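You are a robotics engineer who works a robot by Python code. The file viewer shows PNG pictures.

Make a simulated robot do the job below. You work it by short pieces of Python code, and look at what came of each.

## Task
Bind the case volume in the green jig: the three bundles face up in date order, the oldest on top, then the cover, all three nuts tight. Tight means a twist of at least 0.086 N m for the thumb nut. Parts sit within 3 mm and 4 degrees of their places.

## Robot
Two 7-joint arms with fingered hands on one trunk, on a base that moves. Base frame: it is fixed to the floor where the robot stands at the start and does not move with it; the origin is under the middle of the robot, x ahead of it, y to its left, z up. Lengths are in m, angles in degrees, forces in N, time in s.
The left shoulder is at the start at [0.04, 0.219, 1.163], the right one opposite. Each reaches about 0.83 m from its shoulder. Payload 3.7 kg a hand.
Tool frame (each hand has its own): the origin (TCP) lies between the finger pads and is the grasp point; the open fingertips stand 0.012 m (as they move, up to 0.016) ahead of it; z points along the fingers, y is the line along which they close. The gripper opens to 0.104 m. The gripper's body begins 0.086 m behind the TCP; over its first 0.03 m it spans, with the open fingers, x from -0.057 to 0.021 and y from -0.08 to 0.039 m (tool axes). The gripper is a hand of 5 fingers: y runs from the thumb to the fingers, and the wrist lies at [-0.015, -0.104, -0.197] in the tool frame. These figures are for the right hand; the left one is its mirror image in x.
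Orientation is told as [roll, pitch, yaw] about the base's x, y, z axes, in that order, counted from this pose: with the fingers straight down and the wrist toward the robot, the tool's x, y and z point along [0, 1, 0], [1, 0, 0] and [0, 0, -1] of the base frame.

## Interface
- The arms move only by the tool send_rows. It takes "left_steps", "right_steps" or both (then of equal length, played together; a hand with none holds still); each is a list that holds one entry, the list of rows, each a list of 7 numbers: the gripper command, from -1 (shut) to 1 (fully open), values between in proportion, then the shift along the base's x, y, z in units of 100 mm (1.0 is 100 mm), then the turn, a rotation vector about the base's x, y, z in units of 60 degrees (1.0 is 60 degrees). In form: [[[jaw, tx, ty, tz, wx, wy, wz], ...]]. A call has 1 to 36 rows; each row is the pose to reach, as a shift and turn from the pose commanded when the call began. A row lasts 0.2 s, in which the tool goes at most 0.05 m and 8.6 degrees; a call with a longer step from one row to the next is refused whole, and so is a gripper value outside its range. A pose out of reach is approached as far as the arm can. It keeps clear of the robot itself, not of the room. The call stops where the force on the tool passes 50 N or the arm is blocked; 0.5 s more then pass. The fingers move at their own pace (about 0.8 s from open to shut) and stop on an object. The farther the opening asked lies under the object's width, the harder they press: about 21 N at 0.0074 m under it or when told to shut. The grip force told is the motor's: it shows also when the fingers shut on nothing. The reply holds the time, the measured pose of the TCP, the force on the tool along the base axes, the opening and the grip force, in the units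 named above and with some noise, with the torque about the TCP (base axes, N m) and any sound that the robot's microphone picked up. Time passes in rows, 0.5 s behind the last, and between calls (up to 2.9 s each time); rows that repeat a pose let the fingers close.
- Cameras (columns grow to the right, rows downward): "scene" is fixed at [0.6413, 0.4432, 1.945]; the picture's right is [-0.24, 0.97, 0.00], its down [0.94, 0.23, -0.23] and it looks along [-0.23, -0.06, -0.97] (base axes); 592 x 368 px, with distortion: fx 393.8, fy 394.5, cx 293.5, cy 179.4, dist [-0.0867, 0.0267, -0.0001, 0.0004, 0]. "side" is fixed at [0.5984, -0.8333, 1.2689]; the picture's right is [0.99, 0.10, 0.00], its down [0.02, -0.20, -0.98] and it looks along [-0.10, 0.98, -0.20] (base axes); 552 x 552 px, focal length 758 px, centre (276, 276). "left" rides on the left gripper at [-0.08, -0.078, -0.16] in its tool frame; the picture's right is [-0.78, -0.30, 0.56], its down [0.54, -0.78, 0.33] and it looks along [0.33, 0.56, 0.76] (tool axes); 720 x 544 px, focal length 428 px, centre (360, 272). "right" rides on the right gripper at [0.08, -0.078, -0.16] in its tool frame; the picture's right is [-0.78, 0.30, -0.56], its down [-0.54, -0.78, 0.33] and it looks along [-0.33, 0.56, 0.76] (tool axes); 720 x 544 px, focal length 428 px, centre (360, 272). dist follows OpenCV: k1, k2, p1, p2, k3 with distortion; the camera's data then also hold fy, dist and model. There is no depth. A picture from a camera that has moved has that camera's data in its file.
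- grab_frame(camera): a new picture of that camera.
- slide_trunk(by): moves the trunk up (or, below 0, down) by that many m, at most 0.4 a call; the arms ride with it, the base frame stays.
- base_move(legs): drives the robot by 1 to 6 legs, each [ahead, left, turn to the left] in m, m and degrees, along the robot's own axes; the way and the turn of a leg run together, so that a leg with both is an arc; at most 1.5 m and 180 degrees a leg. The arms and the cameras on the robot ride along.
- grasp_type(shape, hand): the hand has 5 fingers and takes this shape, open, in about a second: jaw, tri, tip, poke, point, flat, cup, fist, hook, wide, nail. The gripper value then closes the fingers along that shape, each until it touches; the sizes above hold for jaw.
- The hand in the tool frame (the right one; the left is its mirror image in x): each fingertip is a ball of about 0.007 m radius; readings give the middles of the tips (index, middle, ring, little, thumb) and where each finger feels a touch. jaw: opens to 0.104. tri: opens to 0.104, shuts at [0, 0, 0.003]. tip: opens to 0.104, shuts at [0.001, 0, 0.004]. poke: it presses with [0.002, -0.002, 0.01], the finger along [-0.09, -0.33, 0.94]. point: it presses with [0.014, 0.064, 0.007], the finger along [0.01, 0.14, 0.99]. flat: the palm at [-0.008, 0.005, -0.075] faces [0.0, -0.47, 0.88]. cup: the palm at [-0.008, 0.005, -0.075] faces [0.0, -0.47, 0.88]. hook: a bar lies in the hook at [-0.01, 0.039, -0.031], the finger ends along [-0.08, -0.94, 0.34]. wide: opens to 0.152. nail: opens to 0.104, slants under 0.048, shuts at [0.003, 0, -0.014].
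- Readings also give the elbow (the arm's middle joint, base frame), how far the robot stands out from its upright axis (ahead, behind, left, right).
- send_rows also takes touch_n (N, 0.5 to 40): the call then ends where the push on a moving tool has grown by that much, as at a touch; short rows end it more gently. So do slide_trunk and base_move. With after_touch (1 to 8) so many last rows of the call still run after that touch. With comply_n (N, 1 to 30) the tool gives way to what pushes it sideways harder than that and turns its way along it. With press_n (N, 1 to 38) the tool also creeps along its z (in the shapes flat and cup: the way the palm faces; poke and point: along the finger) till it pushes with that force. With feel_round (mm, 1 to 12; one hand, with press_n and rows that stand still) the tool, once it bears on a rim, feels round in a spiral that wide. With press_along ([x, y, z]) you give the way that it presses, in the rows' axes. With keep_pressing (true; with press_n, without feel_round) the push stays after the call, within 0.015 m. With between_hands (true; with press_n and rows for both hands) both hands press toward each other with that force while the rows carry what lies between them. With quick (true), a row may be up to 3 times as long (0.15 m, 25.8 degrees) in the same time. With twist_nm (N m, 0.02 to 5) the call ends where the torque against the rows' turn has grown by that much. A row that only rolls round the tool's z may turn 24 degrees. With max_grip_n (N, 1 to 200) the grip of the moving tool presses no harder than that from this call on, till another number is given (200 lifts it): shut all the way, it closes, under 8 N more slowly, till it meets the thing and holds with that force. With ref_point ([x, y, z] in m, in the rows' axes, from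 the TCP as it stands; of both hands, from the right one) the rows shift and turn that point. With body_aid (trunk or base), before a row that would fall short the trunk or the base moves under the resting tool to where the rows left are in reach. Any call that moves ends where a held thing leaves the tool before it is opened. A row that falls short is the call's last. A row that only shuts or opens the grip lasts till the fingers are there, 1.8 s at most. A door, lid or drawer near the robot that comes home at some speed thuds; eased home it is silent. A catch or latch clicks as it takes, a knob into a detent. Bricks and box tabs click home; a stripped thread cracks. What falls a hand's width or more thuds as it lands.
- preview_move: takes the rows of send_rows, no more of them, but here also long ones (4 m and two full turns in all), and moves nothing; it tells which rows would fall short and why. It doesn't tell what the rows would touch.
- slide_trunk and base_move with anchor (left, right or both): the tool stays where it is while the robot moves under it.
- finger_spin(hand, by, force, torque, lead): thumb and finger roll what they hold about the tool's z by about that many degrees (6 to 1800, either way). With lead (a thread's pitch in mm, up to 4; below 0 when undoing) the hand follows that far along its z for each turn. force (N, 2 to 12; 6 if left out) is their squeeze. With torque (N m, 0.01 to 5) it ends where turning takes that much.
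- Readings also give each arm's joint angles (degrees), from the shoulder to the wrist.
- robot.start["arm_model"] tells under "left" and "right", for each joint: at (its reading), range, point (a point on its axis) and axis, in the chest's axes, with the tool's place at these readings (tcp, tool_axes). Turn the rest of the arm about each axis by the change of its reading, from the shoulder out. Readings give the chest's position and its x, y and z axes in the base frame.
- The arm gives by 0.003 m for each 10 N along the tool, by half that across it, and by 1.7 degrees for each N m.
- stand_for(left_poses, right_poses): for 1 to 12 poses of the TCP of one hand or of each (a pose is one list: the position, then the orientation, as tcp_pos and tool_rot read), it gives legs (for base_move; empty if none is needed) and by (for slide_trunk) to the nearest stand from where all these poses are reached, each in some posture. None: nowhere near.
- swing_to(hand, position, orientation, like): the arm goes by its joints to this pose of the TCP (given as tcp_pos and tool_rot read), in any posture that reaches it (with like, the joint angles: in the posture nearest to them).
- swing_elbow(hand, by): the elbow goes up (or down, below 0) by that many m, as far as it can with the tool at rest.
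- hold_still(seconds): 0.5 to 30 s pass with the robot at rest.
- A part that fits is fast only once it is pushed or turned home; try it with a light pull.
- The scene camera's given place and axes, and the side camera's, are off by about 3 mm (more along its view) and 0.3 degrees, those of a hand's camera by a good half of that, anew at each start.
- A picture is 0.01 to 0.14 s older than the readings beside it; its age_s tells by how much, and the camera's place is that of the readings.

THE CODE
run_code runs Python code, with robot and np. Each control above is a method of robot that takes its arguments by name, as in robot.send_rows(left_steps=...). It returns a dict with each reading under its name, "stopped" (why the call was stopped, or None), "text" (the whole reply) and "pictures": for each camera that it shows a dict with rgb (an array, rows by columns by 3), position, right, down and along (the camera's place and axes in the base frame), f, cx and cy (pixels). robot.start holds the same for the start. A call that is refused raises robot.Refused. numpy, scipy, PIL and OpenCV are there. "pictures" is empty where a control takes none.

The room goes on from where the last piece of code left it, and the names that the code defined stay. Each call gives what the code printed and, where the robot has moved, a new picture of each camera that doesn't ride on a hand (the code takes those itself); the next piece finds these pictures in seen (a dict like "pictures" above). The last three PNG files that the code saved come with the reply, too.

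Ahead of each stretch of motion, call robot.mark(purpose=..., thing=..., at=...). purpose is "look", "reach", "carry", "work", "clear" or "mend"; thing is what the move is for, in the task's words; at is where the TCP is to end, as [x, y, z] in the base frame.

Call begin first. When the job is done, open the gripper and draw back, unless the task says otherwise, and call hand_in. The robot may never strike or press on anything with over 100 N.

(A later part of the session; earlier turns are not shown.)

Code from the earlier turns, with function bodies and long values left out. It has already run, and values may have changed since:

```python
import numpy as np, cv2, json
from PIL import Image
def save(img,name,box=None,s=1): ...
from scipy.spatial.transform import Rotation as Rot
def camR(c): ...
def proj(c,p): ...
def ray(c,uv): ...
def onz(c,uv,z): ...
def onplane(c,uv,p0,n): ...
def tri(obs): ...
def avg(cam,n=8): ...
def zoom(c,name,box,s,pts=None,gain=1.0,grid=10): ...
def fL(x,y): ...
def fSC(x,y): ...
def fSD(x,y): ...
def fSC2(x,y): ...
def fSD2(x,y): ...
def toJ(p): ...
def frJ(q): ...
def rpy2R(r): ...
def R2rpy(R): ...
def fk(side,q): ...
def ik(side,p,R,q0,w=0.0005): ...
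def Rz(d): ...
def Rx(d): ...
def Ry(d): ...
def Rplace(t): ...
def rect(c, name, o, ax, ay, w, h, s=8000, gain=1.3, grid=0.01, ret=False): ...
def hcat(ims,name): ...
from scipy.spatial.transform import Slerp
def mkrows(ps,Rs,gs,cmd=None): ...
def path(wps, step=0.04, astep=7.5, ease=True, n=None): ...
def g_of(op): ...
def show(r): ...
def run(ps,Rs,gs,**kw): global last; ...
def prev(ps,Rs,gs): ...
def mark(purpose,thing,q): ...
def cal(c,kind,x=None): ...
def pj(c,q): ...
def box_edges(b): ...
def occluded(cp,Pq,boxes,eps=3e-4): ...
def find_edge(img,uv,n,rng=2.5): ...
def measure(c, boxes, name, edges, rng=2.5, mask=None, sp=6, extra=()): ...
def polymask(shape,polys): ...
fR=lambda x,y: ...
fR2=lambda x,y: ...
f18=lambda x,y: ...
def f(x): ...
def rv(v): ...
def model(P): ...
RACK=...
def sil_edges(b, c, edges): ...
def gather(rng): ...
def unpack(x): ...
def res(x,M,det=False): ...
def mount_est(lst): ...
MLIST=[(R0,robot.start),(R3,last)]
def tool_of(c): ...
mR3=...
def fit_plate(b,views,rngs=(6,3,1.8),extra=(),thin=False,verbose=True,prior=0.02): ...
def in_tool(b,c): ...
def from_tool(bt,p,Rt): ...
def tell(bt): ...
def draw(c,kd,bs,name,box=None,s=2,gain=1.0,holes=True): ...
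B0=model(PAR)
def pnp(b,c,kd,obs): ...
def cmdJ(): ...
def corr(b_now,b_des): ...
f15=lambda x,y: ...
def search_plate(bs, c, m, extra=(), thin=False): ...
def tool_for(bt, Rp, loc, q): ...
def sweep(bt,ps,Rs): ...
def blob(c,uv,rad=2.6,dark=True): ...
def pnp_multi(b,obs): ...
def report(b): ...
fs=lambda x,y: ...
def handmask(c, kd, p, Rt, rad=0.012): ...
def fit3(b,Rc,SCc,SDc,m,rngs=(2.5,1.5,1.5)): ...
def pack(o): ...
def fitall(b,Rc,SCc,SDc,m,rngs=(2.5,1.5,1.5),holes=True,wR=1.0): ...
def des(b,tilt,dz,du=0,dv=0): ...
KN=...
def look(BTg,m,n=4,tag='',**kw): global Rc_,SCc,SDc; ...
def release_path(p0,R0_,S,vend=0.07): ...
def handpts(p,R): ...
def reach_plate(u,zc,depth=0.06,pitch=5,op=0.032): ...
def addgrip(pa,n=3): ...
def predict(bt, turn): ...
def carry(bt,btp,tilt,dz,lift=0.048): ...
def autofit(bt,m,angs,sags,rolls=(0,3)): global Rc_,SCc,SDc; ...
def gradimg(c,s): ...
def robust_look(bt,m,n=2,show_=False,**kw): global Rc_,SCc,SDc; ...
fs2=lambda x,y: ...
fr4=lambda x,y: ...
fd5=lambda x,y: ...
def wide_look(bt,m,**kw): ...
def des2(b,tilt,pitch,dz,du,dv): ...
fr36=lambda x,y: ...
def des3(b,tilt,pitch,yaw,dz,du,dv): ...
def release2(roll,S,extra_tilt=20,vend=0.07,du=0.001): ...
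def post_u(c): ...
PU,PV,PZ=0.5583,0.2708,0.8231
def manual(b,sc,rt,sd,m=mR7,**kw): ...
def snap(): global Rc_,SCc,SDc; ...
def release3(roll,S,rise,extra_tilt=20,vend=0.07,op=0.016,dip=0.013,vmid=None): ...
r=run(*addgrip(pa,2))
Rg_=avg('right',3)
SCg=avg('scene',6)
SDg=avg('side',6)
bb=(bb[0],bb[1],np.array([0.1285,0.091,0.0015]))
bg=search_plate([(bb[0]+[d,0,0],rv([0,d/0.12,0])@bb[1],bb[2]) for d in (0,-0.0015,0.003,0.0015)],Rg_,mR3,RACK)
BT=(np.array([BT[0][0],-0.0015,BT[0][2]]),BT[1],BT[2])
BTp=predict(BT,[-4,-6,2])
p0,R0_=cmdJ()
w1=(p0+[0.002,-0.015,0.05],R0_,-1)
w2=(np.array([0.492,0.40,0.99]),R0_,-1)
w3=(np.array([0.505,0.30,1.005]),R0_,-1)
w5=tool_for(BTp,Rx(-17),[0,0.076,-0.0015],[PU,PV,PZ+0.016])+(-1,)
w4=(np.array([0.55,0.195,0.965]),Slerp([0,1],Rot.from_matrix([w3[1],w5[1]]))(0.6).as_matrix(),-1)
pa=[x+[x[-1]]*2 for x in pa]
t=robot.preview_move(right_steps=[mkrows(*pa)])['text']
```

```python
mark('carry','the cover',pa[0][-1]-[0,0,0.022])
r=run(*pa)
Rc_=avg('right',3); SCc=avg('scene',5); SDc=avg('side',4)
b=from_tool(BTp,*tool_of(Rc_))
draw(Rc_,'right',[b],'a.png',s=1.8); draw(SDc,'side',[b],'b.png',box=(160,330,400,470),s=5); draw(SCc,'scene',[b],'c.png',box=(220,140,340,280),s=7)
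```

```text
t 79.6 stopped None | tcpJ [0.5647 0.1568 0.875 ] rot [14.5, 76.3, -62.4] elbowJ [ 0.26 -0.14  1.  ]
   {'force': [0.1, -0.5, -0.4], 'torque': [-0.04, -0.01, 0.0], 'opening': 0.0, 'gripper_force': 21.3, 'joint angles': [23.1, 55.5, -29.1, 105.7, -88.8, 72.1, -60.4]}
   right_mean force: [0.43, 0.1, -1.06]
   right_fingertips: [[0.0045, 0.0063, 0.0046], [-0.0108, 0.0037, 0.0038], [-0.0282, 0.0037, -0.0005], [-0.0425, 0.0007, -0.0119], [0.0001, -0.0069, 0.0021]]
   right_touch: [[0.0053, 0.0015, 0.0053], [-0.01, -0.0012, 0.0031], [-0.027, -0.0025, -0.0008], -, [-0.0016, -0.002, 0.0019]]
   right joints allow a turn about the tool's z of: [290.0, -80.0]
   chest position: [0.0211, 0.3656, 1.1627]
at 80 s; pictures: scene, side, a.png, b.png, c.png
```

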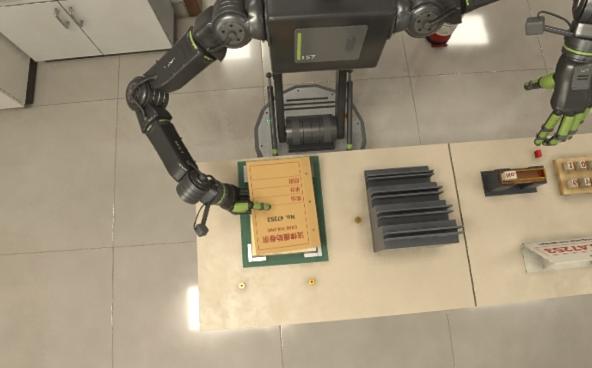

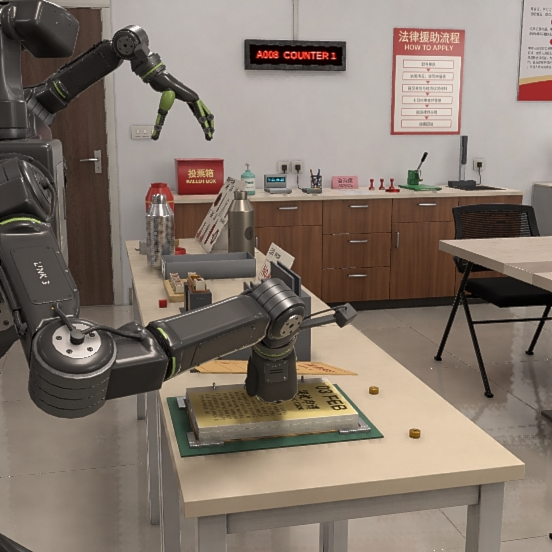

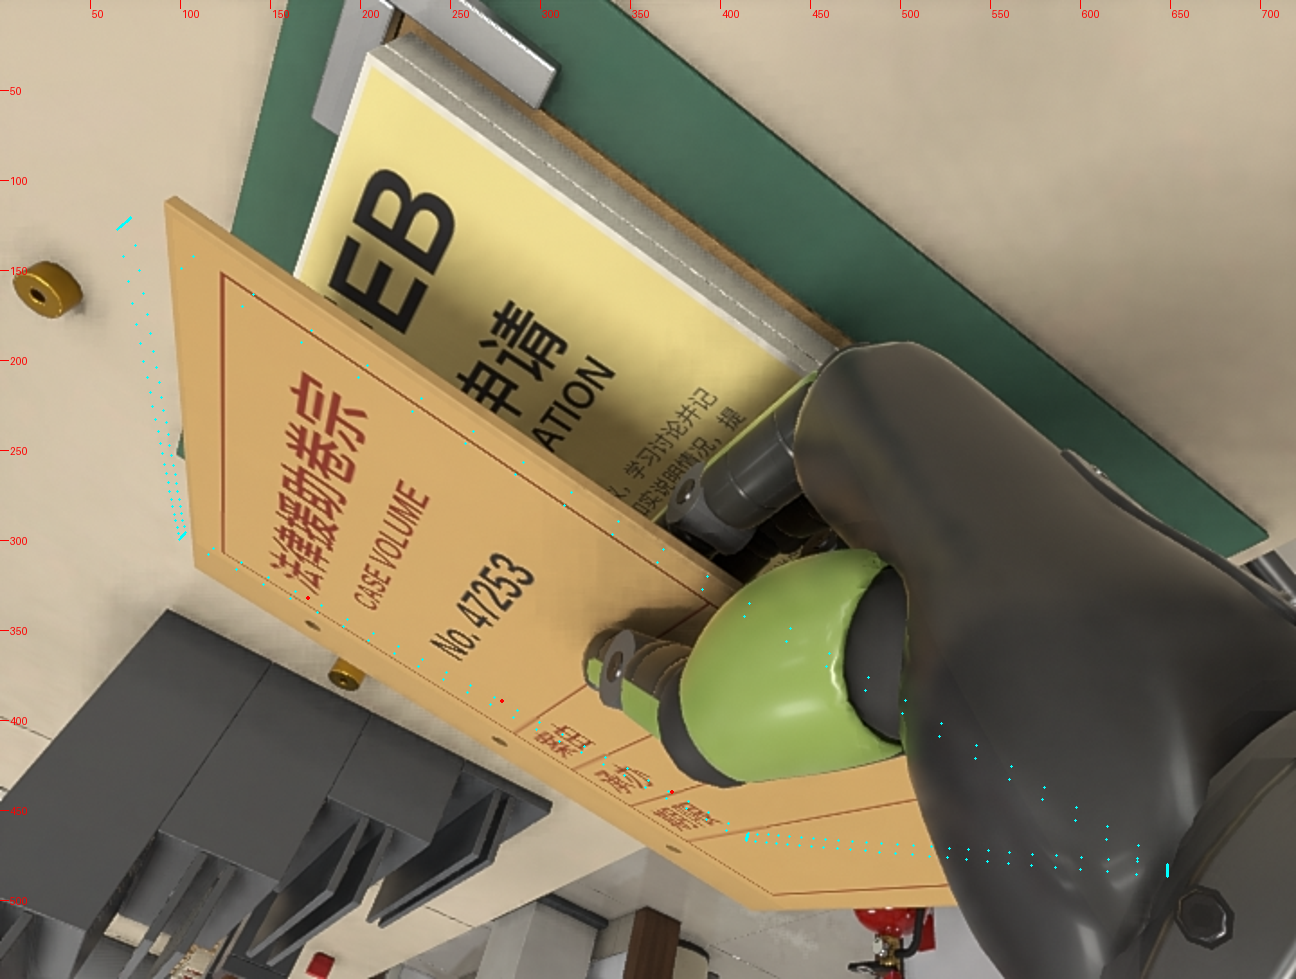

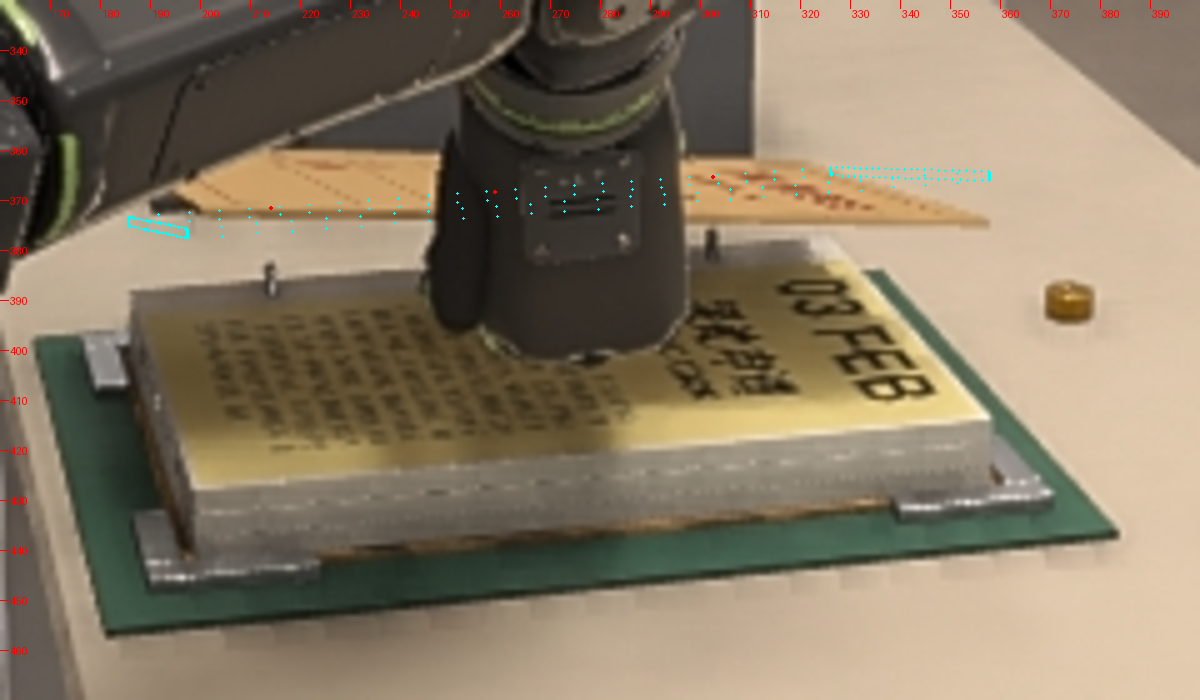

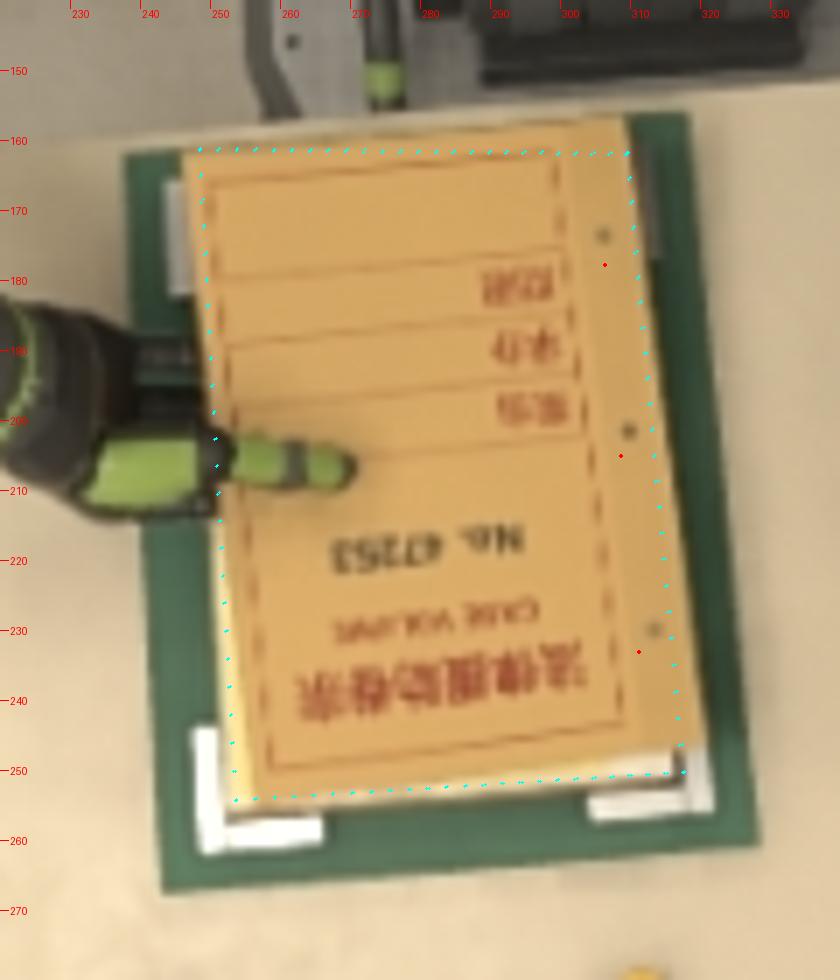

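```python
mC=polymask((544,720),[[(720,330),(520,180),(440,190),(365,262),(360,290),(405,325),(378,345),(340,345),(320,360),(325,395),(400,442),(500,425),(520,544),(720,544)]])
b=manual(b,[(604,236),(629,431),(655,630)],[([x,0.076,0.0015],f18(*u)) for x,u in [(0.08,(312,625)),(0,(499,741)),(-0.08,(673,849))]]+[([0.1285,-0.091,0.0015],f18(164,204)),([0.1285,0.091,0.0015],f18(195,567))],[([0.1285,-0.091,0.0],(989,223))],m=mC)
BT=in_tool(b,Rc_)
draw(Rc_,'right',[b],'a.png',s=1.5); draw(SDc,'side',[b],'b.png',box=(160,330,400,470),s=5); draw(SCc,'scene',[b],'c.png',box=(220,140,340,280),s=7)
for tl in (13,15,17):
    p1,R1_=corr(b,des(b,tl,0.0)); print(tl,p1,'knuckle z',(p1+KN@R1_.T)[:,2].min())
```

```text
pnp res [ 0.4  0.5  0.4  0.5  0.3  0.4  0.6  0.4  0.3  0.2 -0.1 -0.   0.  -0.1 -0.3 -0.2  0.6 -0.3]
res R,S,D,M [(160, 0.07), (87, 0.13), (34, 0.17), (77, 0.04)] holes [ 0.06  0.02  0.01 -0.05  0.02 -0.08] dcam [ 1.5  0.2 -0.1 -0.  -0.5 -0.1]
plate rpy [-11.38   6.03   2.55]
  hole bottom - post tip (mm) [-6.4  2.5 35.4]
  hole bottom - post tip (mm) [-6.9  6.1 27. ]
  hole bottom - post tip (mm) [-7.5  9.6 18.6]
plate in tool: centre [-0.0141 -0.0036  0.0464] turn [ 1.66 -9.64  7.47]
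13 [0.5635 0.1475 0.8522] knuckle z 0.81708842304796
15 [0.5635 0.1486 0.8565] knuckle z 0.8227205681711778
17 [0.5635 0.1499 0.8607] knuckle z 0.8283531755736318
at 80 s; pictures: a.png, b.png, c.png
```

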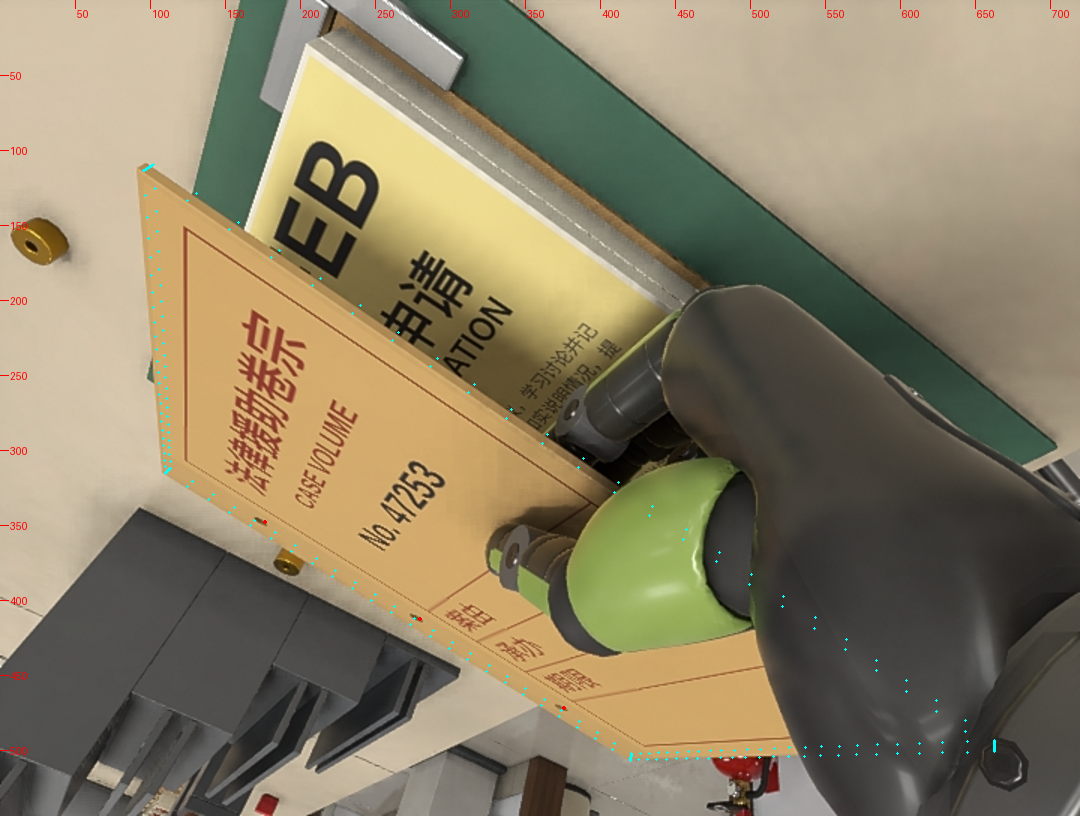

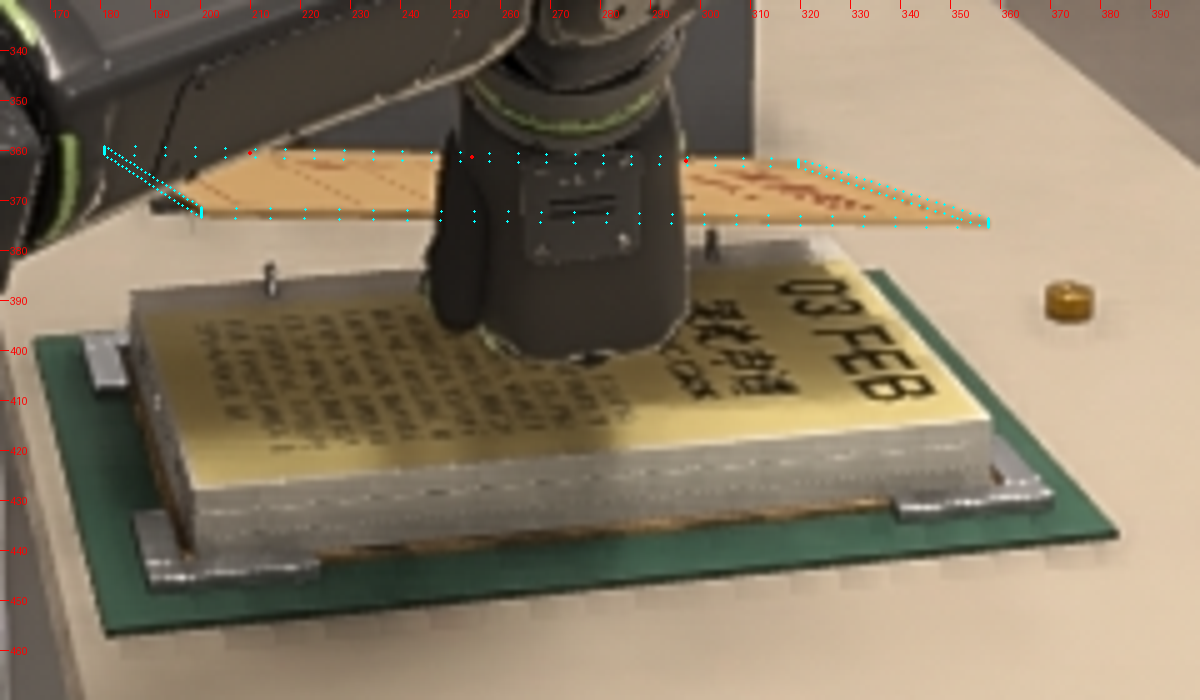

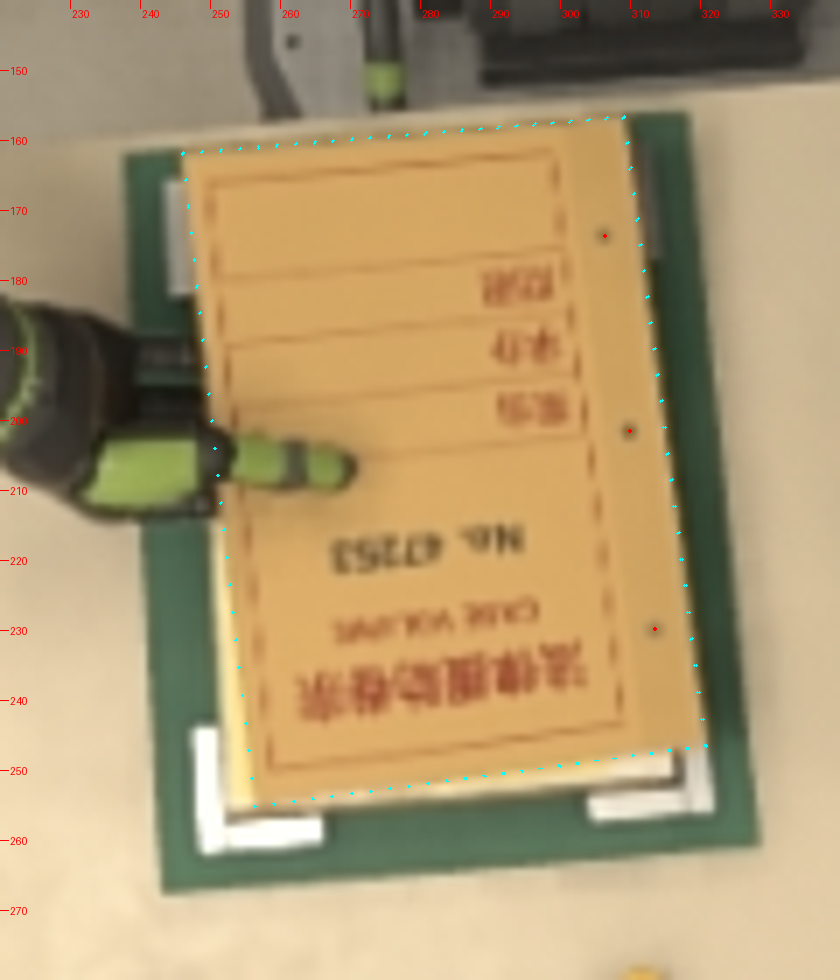

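```python
p1,R1_=corr(b,des(b,16,0.005,dv=-0.0003))
pa=path([(p1,R1_,-1)],step=0.007,astep=2.2); pa=[x+[x[-1]]*2 for x in pa]
r=run(*pa)
b=robust_look(BT,mC,wR=0.5,show_=True)
```

```text
t 81.3 stopped None | tcpJ [0.5619 0.1501 0.8645] rot [31.2, 70.9, -48.7] elbowJ [ 0.24 -0.15  1.01]
   {'force': [1.2, 0.2, -0.3], 'torque': [-0.03, -0.03, -0.01], 'opening': 0.0, 'gripper_force': 21.6, 'joint angles': [18.6, 58.4, -28.6, 111.2, -96.2, 65.3, -58.1]}
   right_mean force: [-0.31, 0.35, -1.55]
   right_fingertips: [[0.0045, 0.0063, 0.0046], [-0.0108, 0.0037, 0.0038], [-0.0273, 0.0032, -0.001], [-0.0425, 0.0007, -0.0119], [0.0001, -0.0069, 0.0021]]
   right_touch: [[0.0057, 0.0023, 0.0052], [-0.0099, -0.0012, 0.0039], [-0.0259, -0.0025, -0.0013], -, [-0.0015, -0.0024, 0.0023]]
   right joints allow a turn about the tool's z of: [360.0, -60.0]
   chest position: [0.021, 0.3655, 1.1627]
res R,S,D,M [(160, 0.11), (86, 0.13), (55, 0.29), (52, 0.15)] holes [ 0.13 -0.17  0.15  0.01  0.   -0.21] dcam [ 0.2 -0.9  0.2 -1.3  3.4  0.2]
plate rpy [-15.51  -0.04  -0.31]
  hole bottom - post tip (mm) [-1.9 -0.7  6.9]
  hole bottom - post tip (mm) [-1.9 -1.1  7. ]
  hole bottom - post tip (mm) [-1.9 -1.6  7.1]
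plate in tool: centre [-0.0119 -0.0031  0.0475] turn [ 1.67 -9.09  7.39]
at 81 s; pictures: scene, side, a.png, b.png, c.png
```

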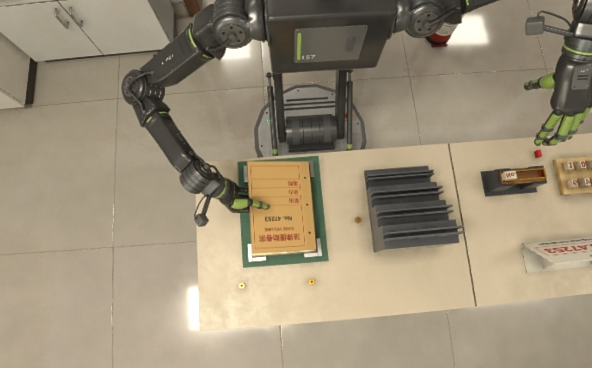

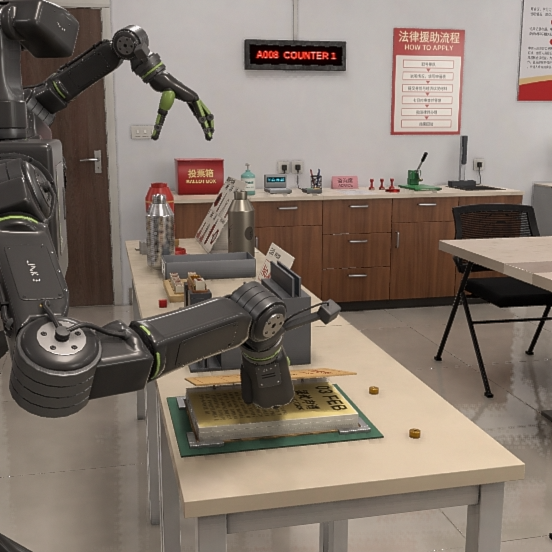

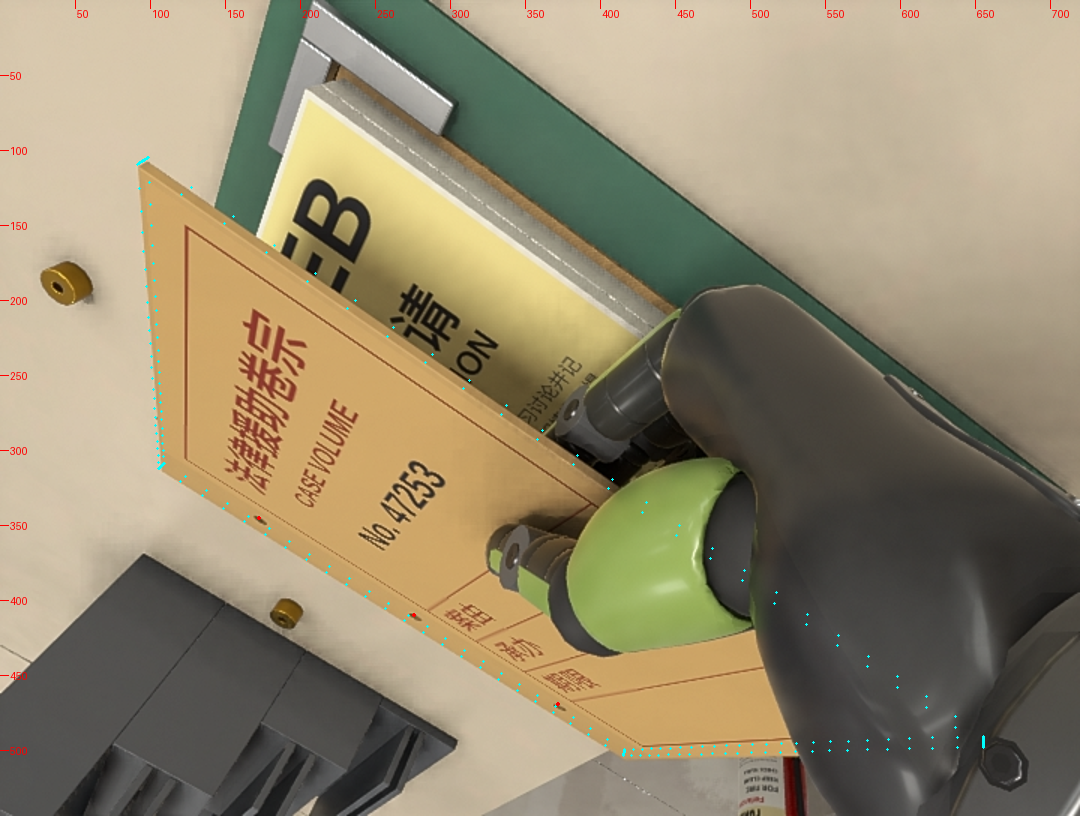

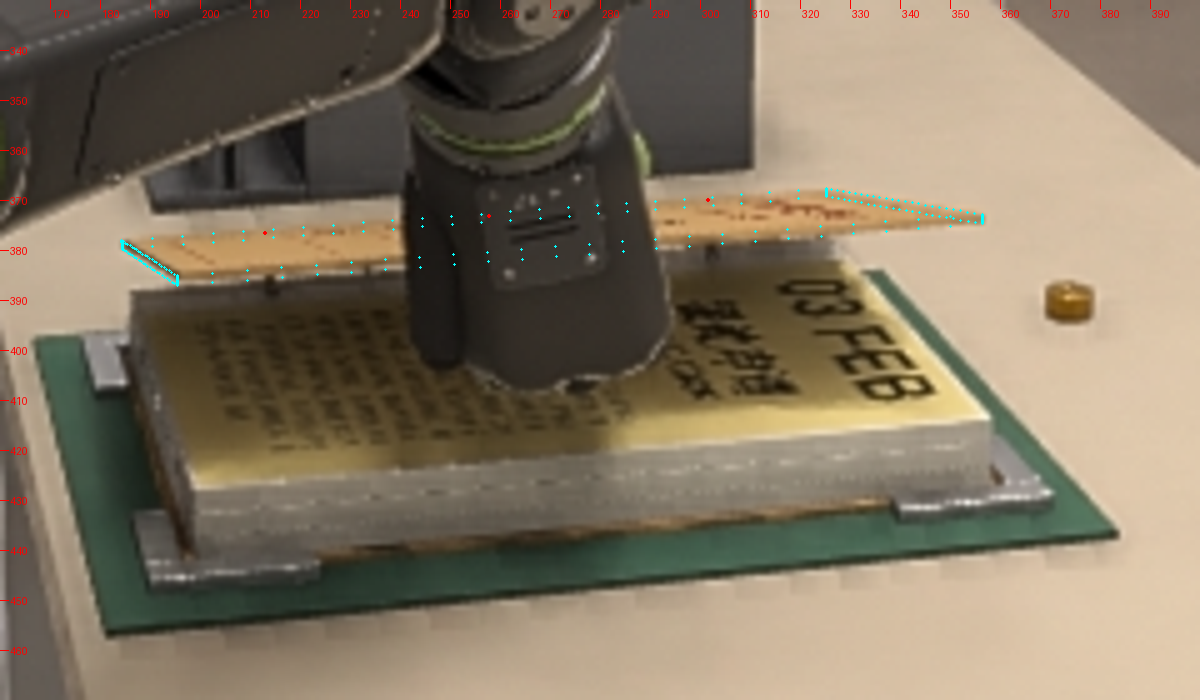

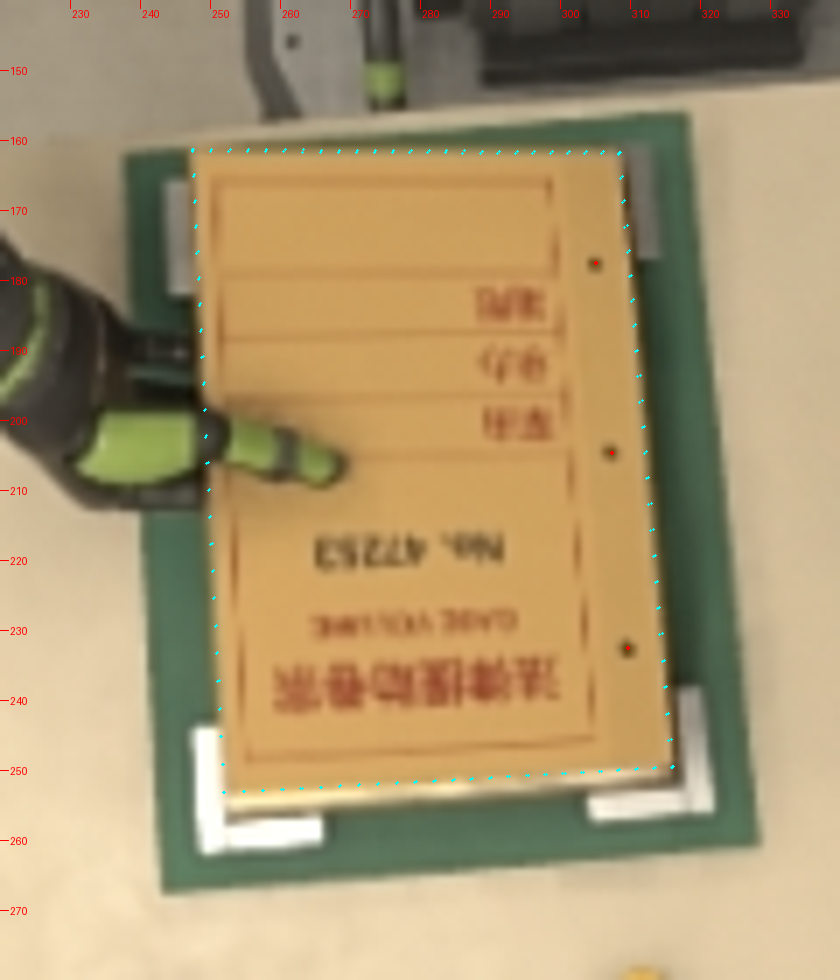

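```python
BT=in_tool(b,Rc_)
pA,RA=corr(b,des3(b,15.8,0,-0.1,0.002,-0.0001,-0.0003)); pB,RB=corr(b,des3(b,16,0,-0.1,-0.008,-0.0001,-0.0005))
print(pB,(pB+KN@RB.T)[:,2].min())
p0,R0_=cmdJ()
ps=[(p0+pA)/2,pA]+[pA+(pB-pA)*k/5 for k in range(1,6)]+[pB,pB]; Rs=[RA]*5+[RB]*4
r=run(ps,Rs,[-1]*9,touch_n=4); snap()
```

```text
[0.5657 0.1499 0.8496] 0.8168941412320784
t 83.4 stopped None | tcpJ [0.5628 0.15   0.8493] rot [30.5, 70.3, -49.4] elbowJ [ 0.24 -0.14  1.  ]
   {'force': [-0.1, 1.4, -1.0], 'torque': [0.02, -0.04, 0.01], 'opening': 0.0, 'gripper_force': 21.0, 'joint angles': [18.3, 57.1, -29.8, 109.5, -97.8, 64.5, -59.2]}
   right_mean force: [-0.28, 0.33, -0.67]
   right_fingertips: [[0.0045, 0.0063, 0.0046], [-0.0108, 0.0037, 0.0038], [-0.0273, 0.0032, -0.001], [-0.042, 0.0023, -0.0118], [0.0001, -0.0069, 0.0021]]
   right_touch: [[0.0044, 0.0018, 0.0041], [-0.0112, -0.0011, 0.0036], [-0.0267, -0.0021, -0.0017], [-0.0415, -0.0037, -0.0119], [-0.0014, -0.0016, 0.0035]]
   right joints allow a turn about the tool's z of: [360.0, -60.0]
   chest position: [0.021, 0.3656, 1.1627]
at 83 s; pictures: scene, side, a.png, b.png, c.png
```

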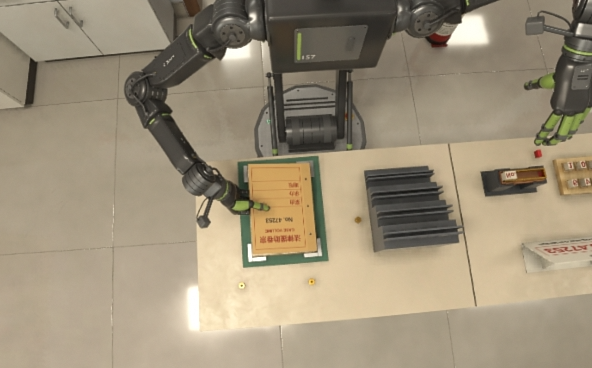

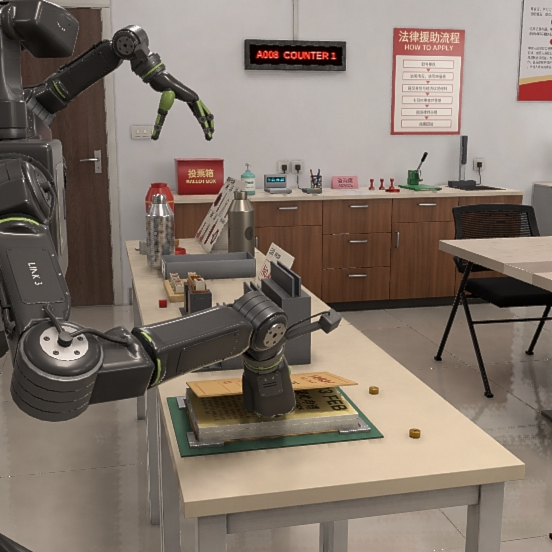

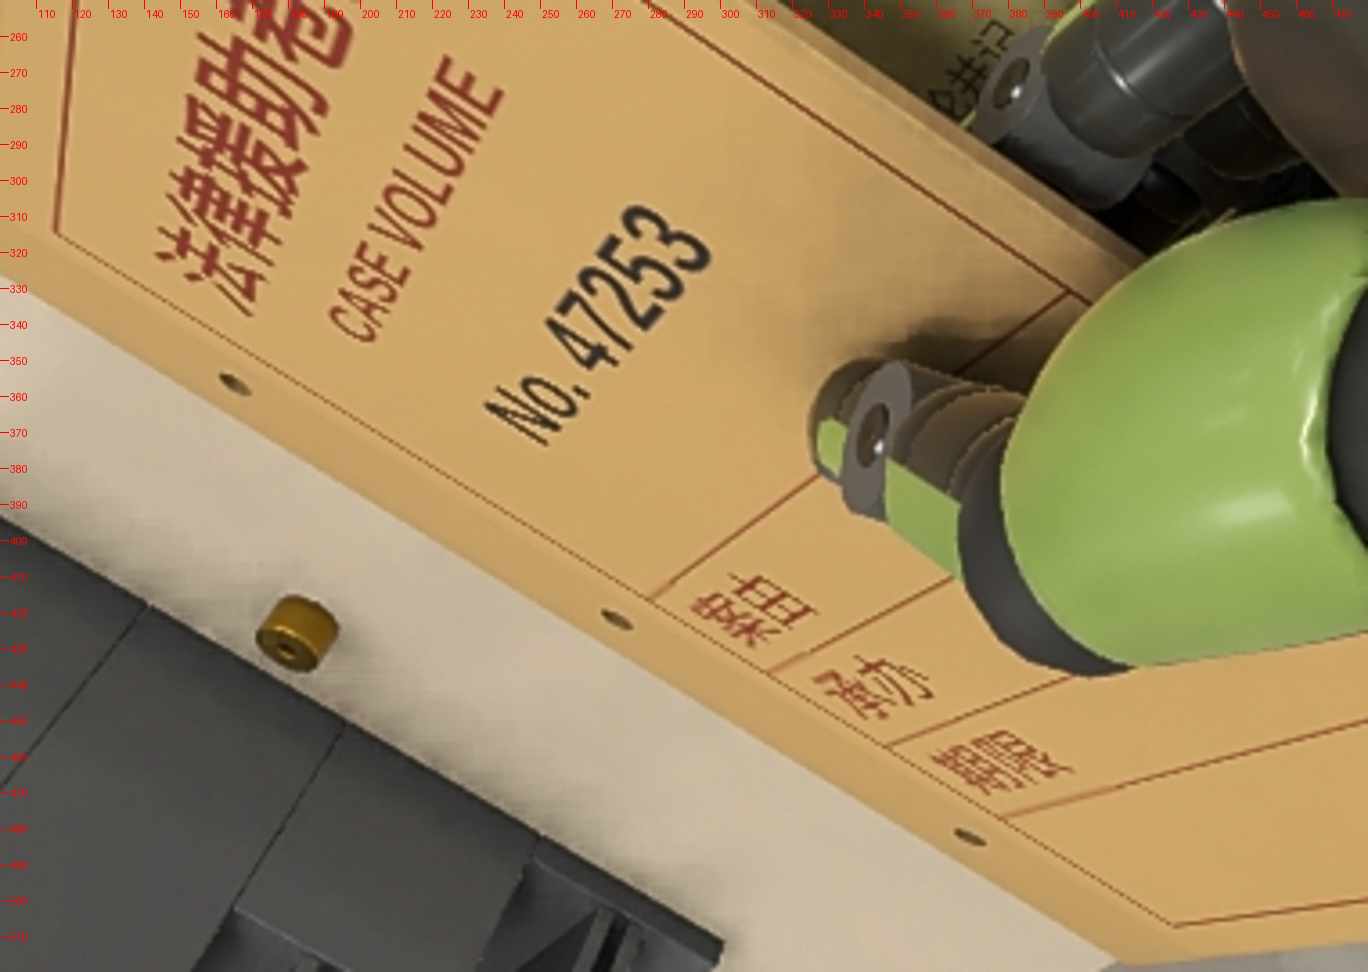

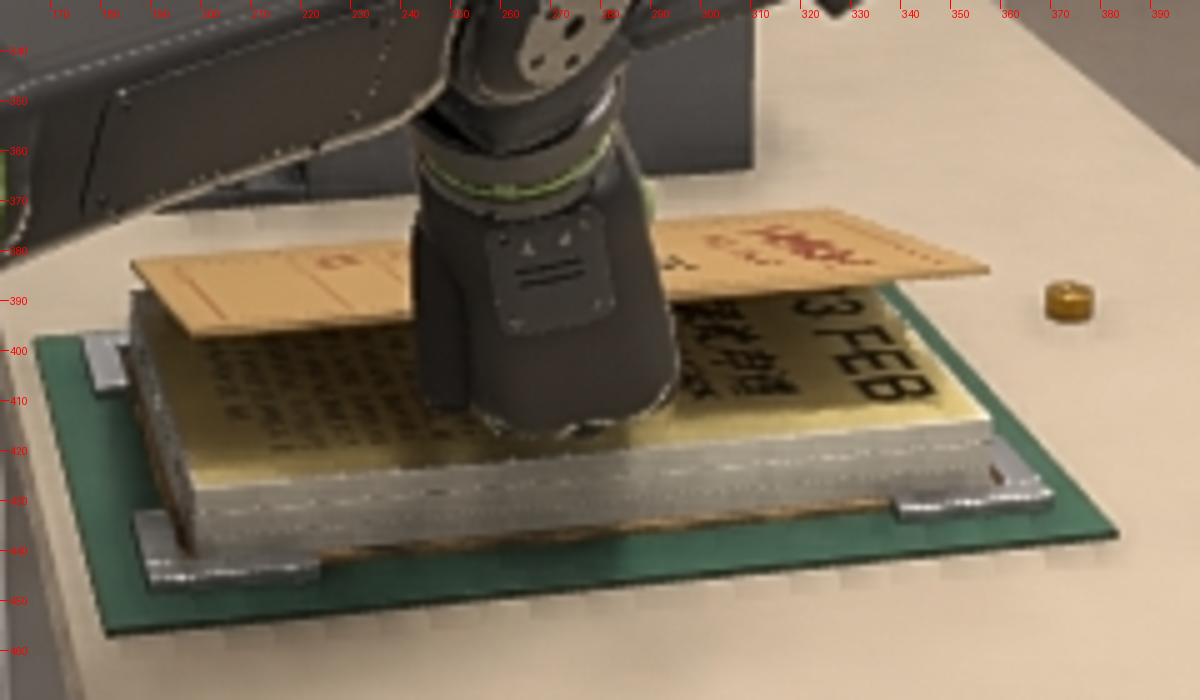

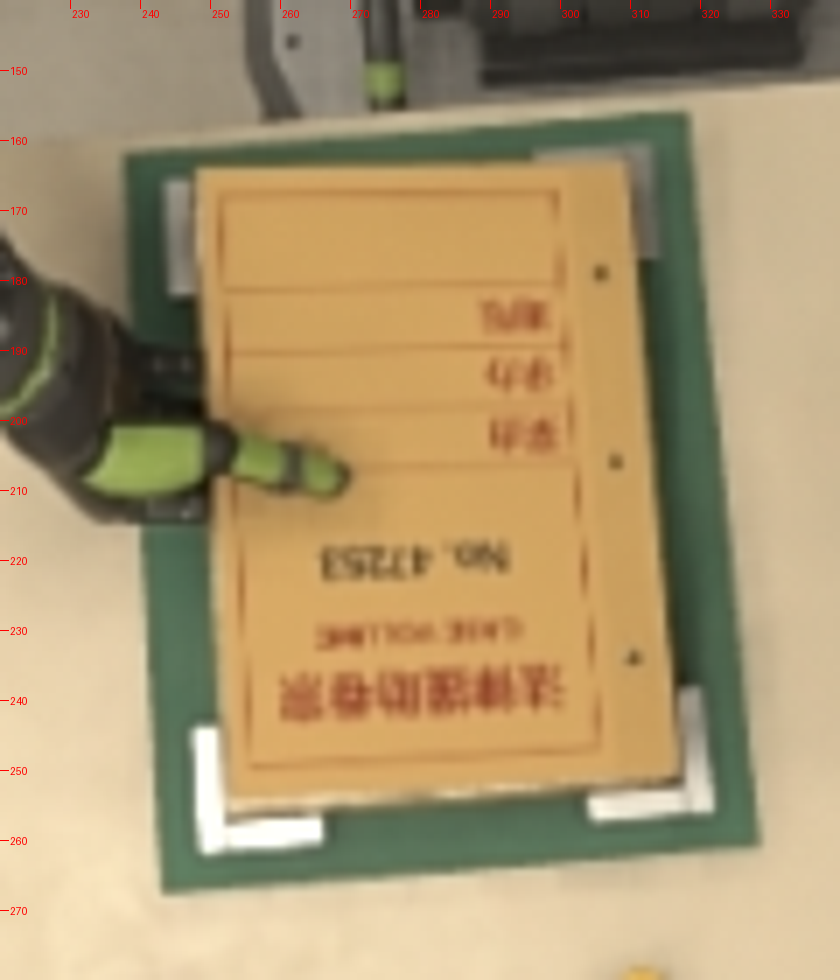

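```python
b=manual(b,[(601,273),(616,462),(634,657)],[([x,0.076,0.0015],fr36(*u)) for x,u in [(0.08,(235,384)),(0,(617,619)),(-0.08,(970,837))]],[([-0.1285,-0.091,0.0],(190,333)),([0.1285,-0.091,0.0],(990,269))],m=mC,holes=False)
p,Rt=tool_of(Rc_); pc,Rc=cmdJ(); print(p,pc,Rot.from_matrix(Rt@Rc.T).as_rotvec(degrees=True))
hcat([Image.fromarray(c['rgb']).crop((298,170,318,242)).resize((280,1008),Image.BICUBIC) for c in (SCg,SCc)],'c.png')
print([ (blob(SCg,pj(cal(SCg,'scene'),[PU+x,PV,0.816])[0])[0]-pj(cal(SCg,'scene'),[PU+x,PV,0.816])[0]).round(2) for x in(-0.08,0,0.08)])
```

```text
pnp res [ 0.1  0.1  0.4  0.   0.1 -0.3 -0.1 -0.2 -0.   0.   0.2  0.1 -0.1  0.   0.1 -0. ]
res R,S,D,M [(163, 0.15), (94, 0.31), (60, 0.17), (54, 0.16)] holes [] dcam [ 0.3 -2.4 -0.1  2.1 -1.1 -6.1]
plate rpy [-12.52   0.15  -0.51]
  hole bottom - post tip (mm) [ 2.3  1.6 -1.4]
  hole bottom - post tip (mm) [ 2.3  0.9 -1.6]
  hole bottom - post tip (mm) [ 2.3  0.2 -1.8]
plate in tool: centre [-0.0113 -0.0056  0.0456] turn [ 5.19 -8.68  7.98]
[0.5642 0.1518 0.8493] [0.5657 0.1499 0.8496] [-0.012   0.2845 -0.0297]
[array([-0.02, -0.04]), array([-0.14,  0.33]), array([-0.27,  0.36])]
at 83 s; pictures: c.png
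```

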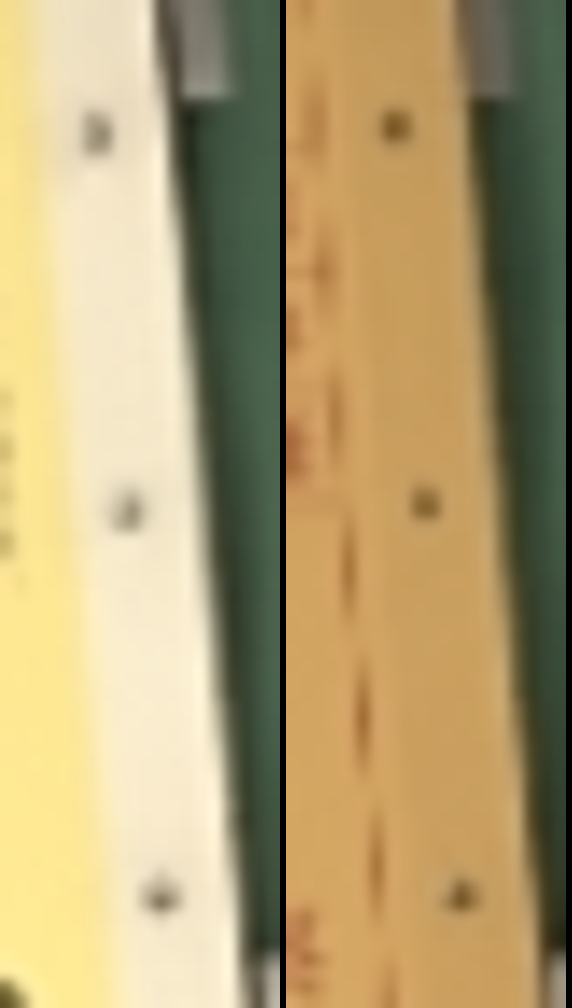

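```python
BT=in_tool(b,Rc_)
seq=[(13.2,0,-0.4,-0.003,0.0017,0.0006),(14,0,-0.3,-0.005,0.0011,0.0002),(14.8,0,-0.2,-0.007,0.0006,-0.0001),(15.5,0,-0.15,-0.0088,0.0003,-0.0003),(15.5,0,-0.15,-0.0088,0.0003,-0.0003),(15.5,0,-0.15,-0.0088,0.0003,-0.0003)]
ps=[];Rs=[]
for s_ in seq:
    p,R=corr(b,des3(b,*s_)); ps.append(p); Rs.append(R)
print(ps[-1],(ps[-1]+KN@Rs[-1].T)[:,2].min())
mark('work','the cover',ps[-1])
r=run(ps,Rs,[-1]*len(ps)); snap()
```

```text
[0.5645 0.1504 0.8488] 0.8181408446320328
t 84.7 stopped None | tcpJ [0.5626 0.1499 0.8492] rot [27.9, 67.2, -51.6] elbowJ [ 0.25 -0.14  1.  ]
   {'force': [-0.1, -0.3, 0.0], 'torque': [0.09, 0.0, 0.02], 'opening': 0.0, 'gripper_force': 20.9, 'joint angles': [20.2, 57.0, -31.2, 110.9, -101.1, 66.5, -56.6]}
   right_mean force: [-0.31, -0.43, -0.21]
   right_fingertips: [[0.0045, 0.0063, 0.0046], [-0.0108, 0.0037, 0.0038], [-0.0278, 0.0025, -0.0014], [-0.042, 0.0023, -0.0118], [0.0001, -0.0069, 0.0021]]
   right_touch: [[0.0042, 0.002, 0.0038], [-0.0102, -0.0016, 0.0034], [-0.0263, -0.0034, -0.0016], [-0.0409, -0.0037, -0.0129], [-0.0012, -0.0022, 0.0027]]
   right joints allow a turn about the tool's z of: [360.0, -60.0]
   chest position: [0.0209, 0.3654, 1.1627]
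at 85 s; pictures: scene, side, a.png, b.png, c.png
```

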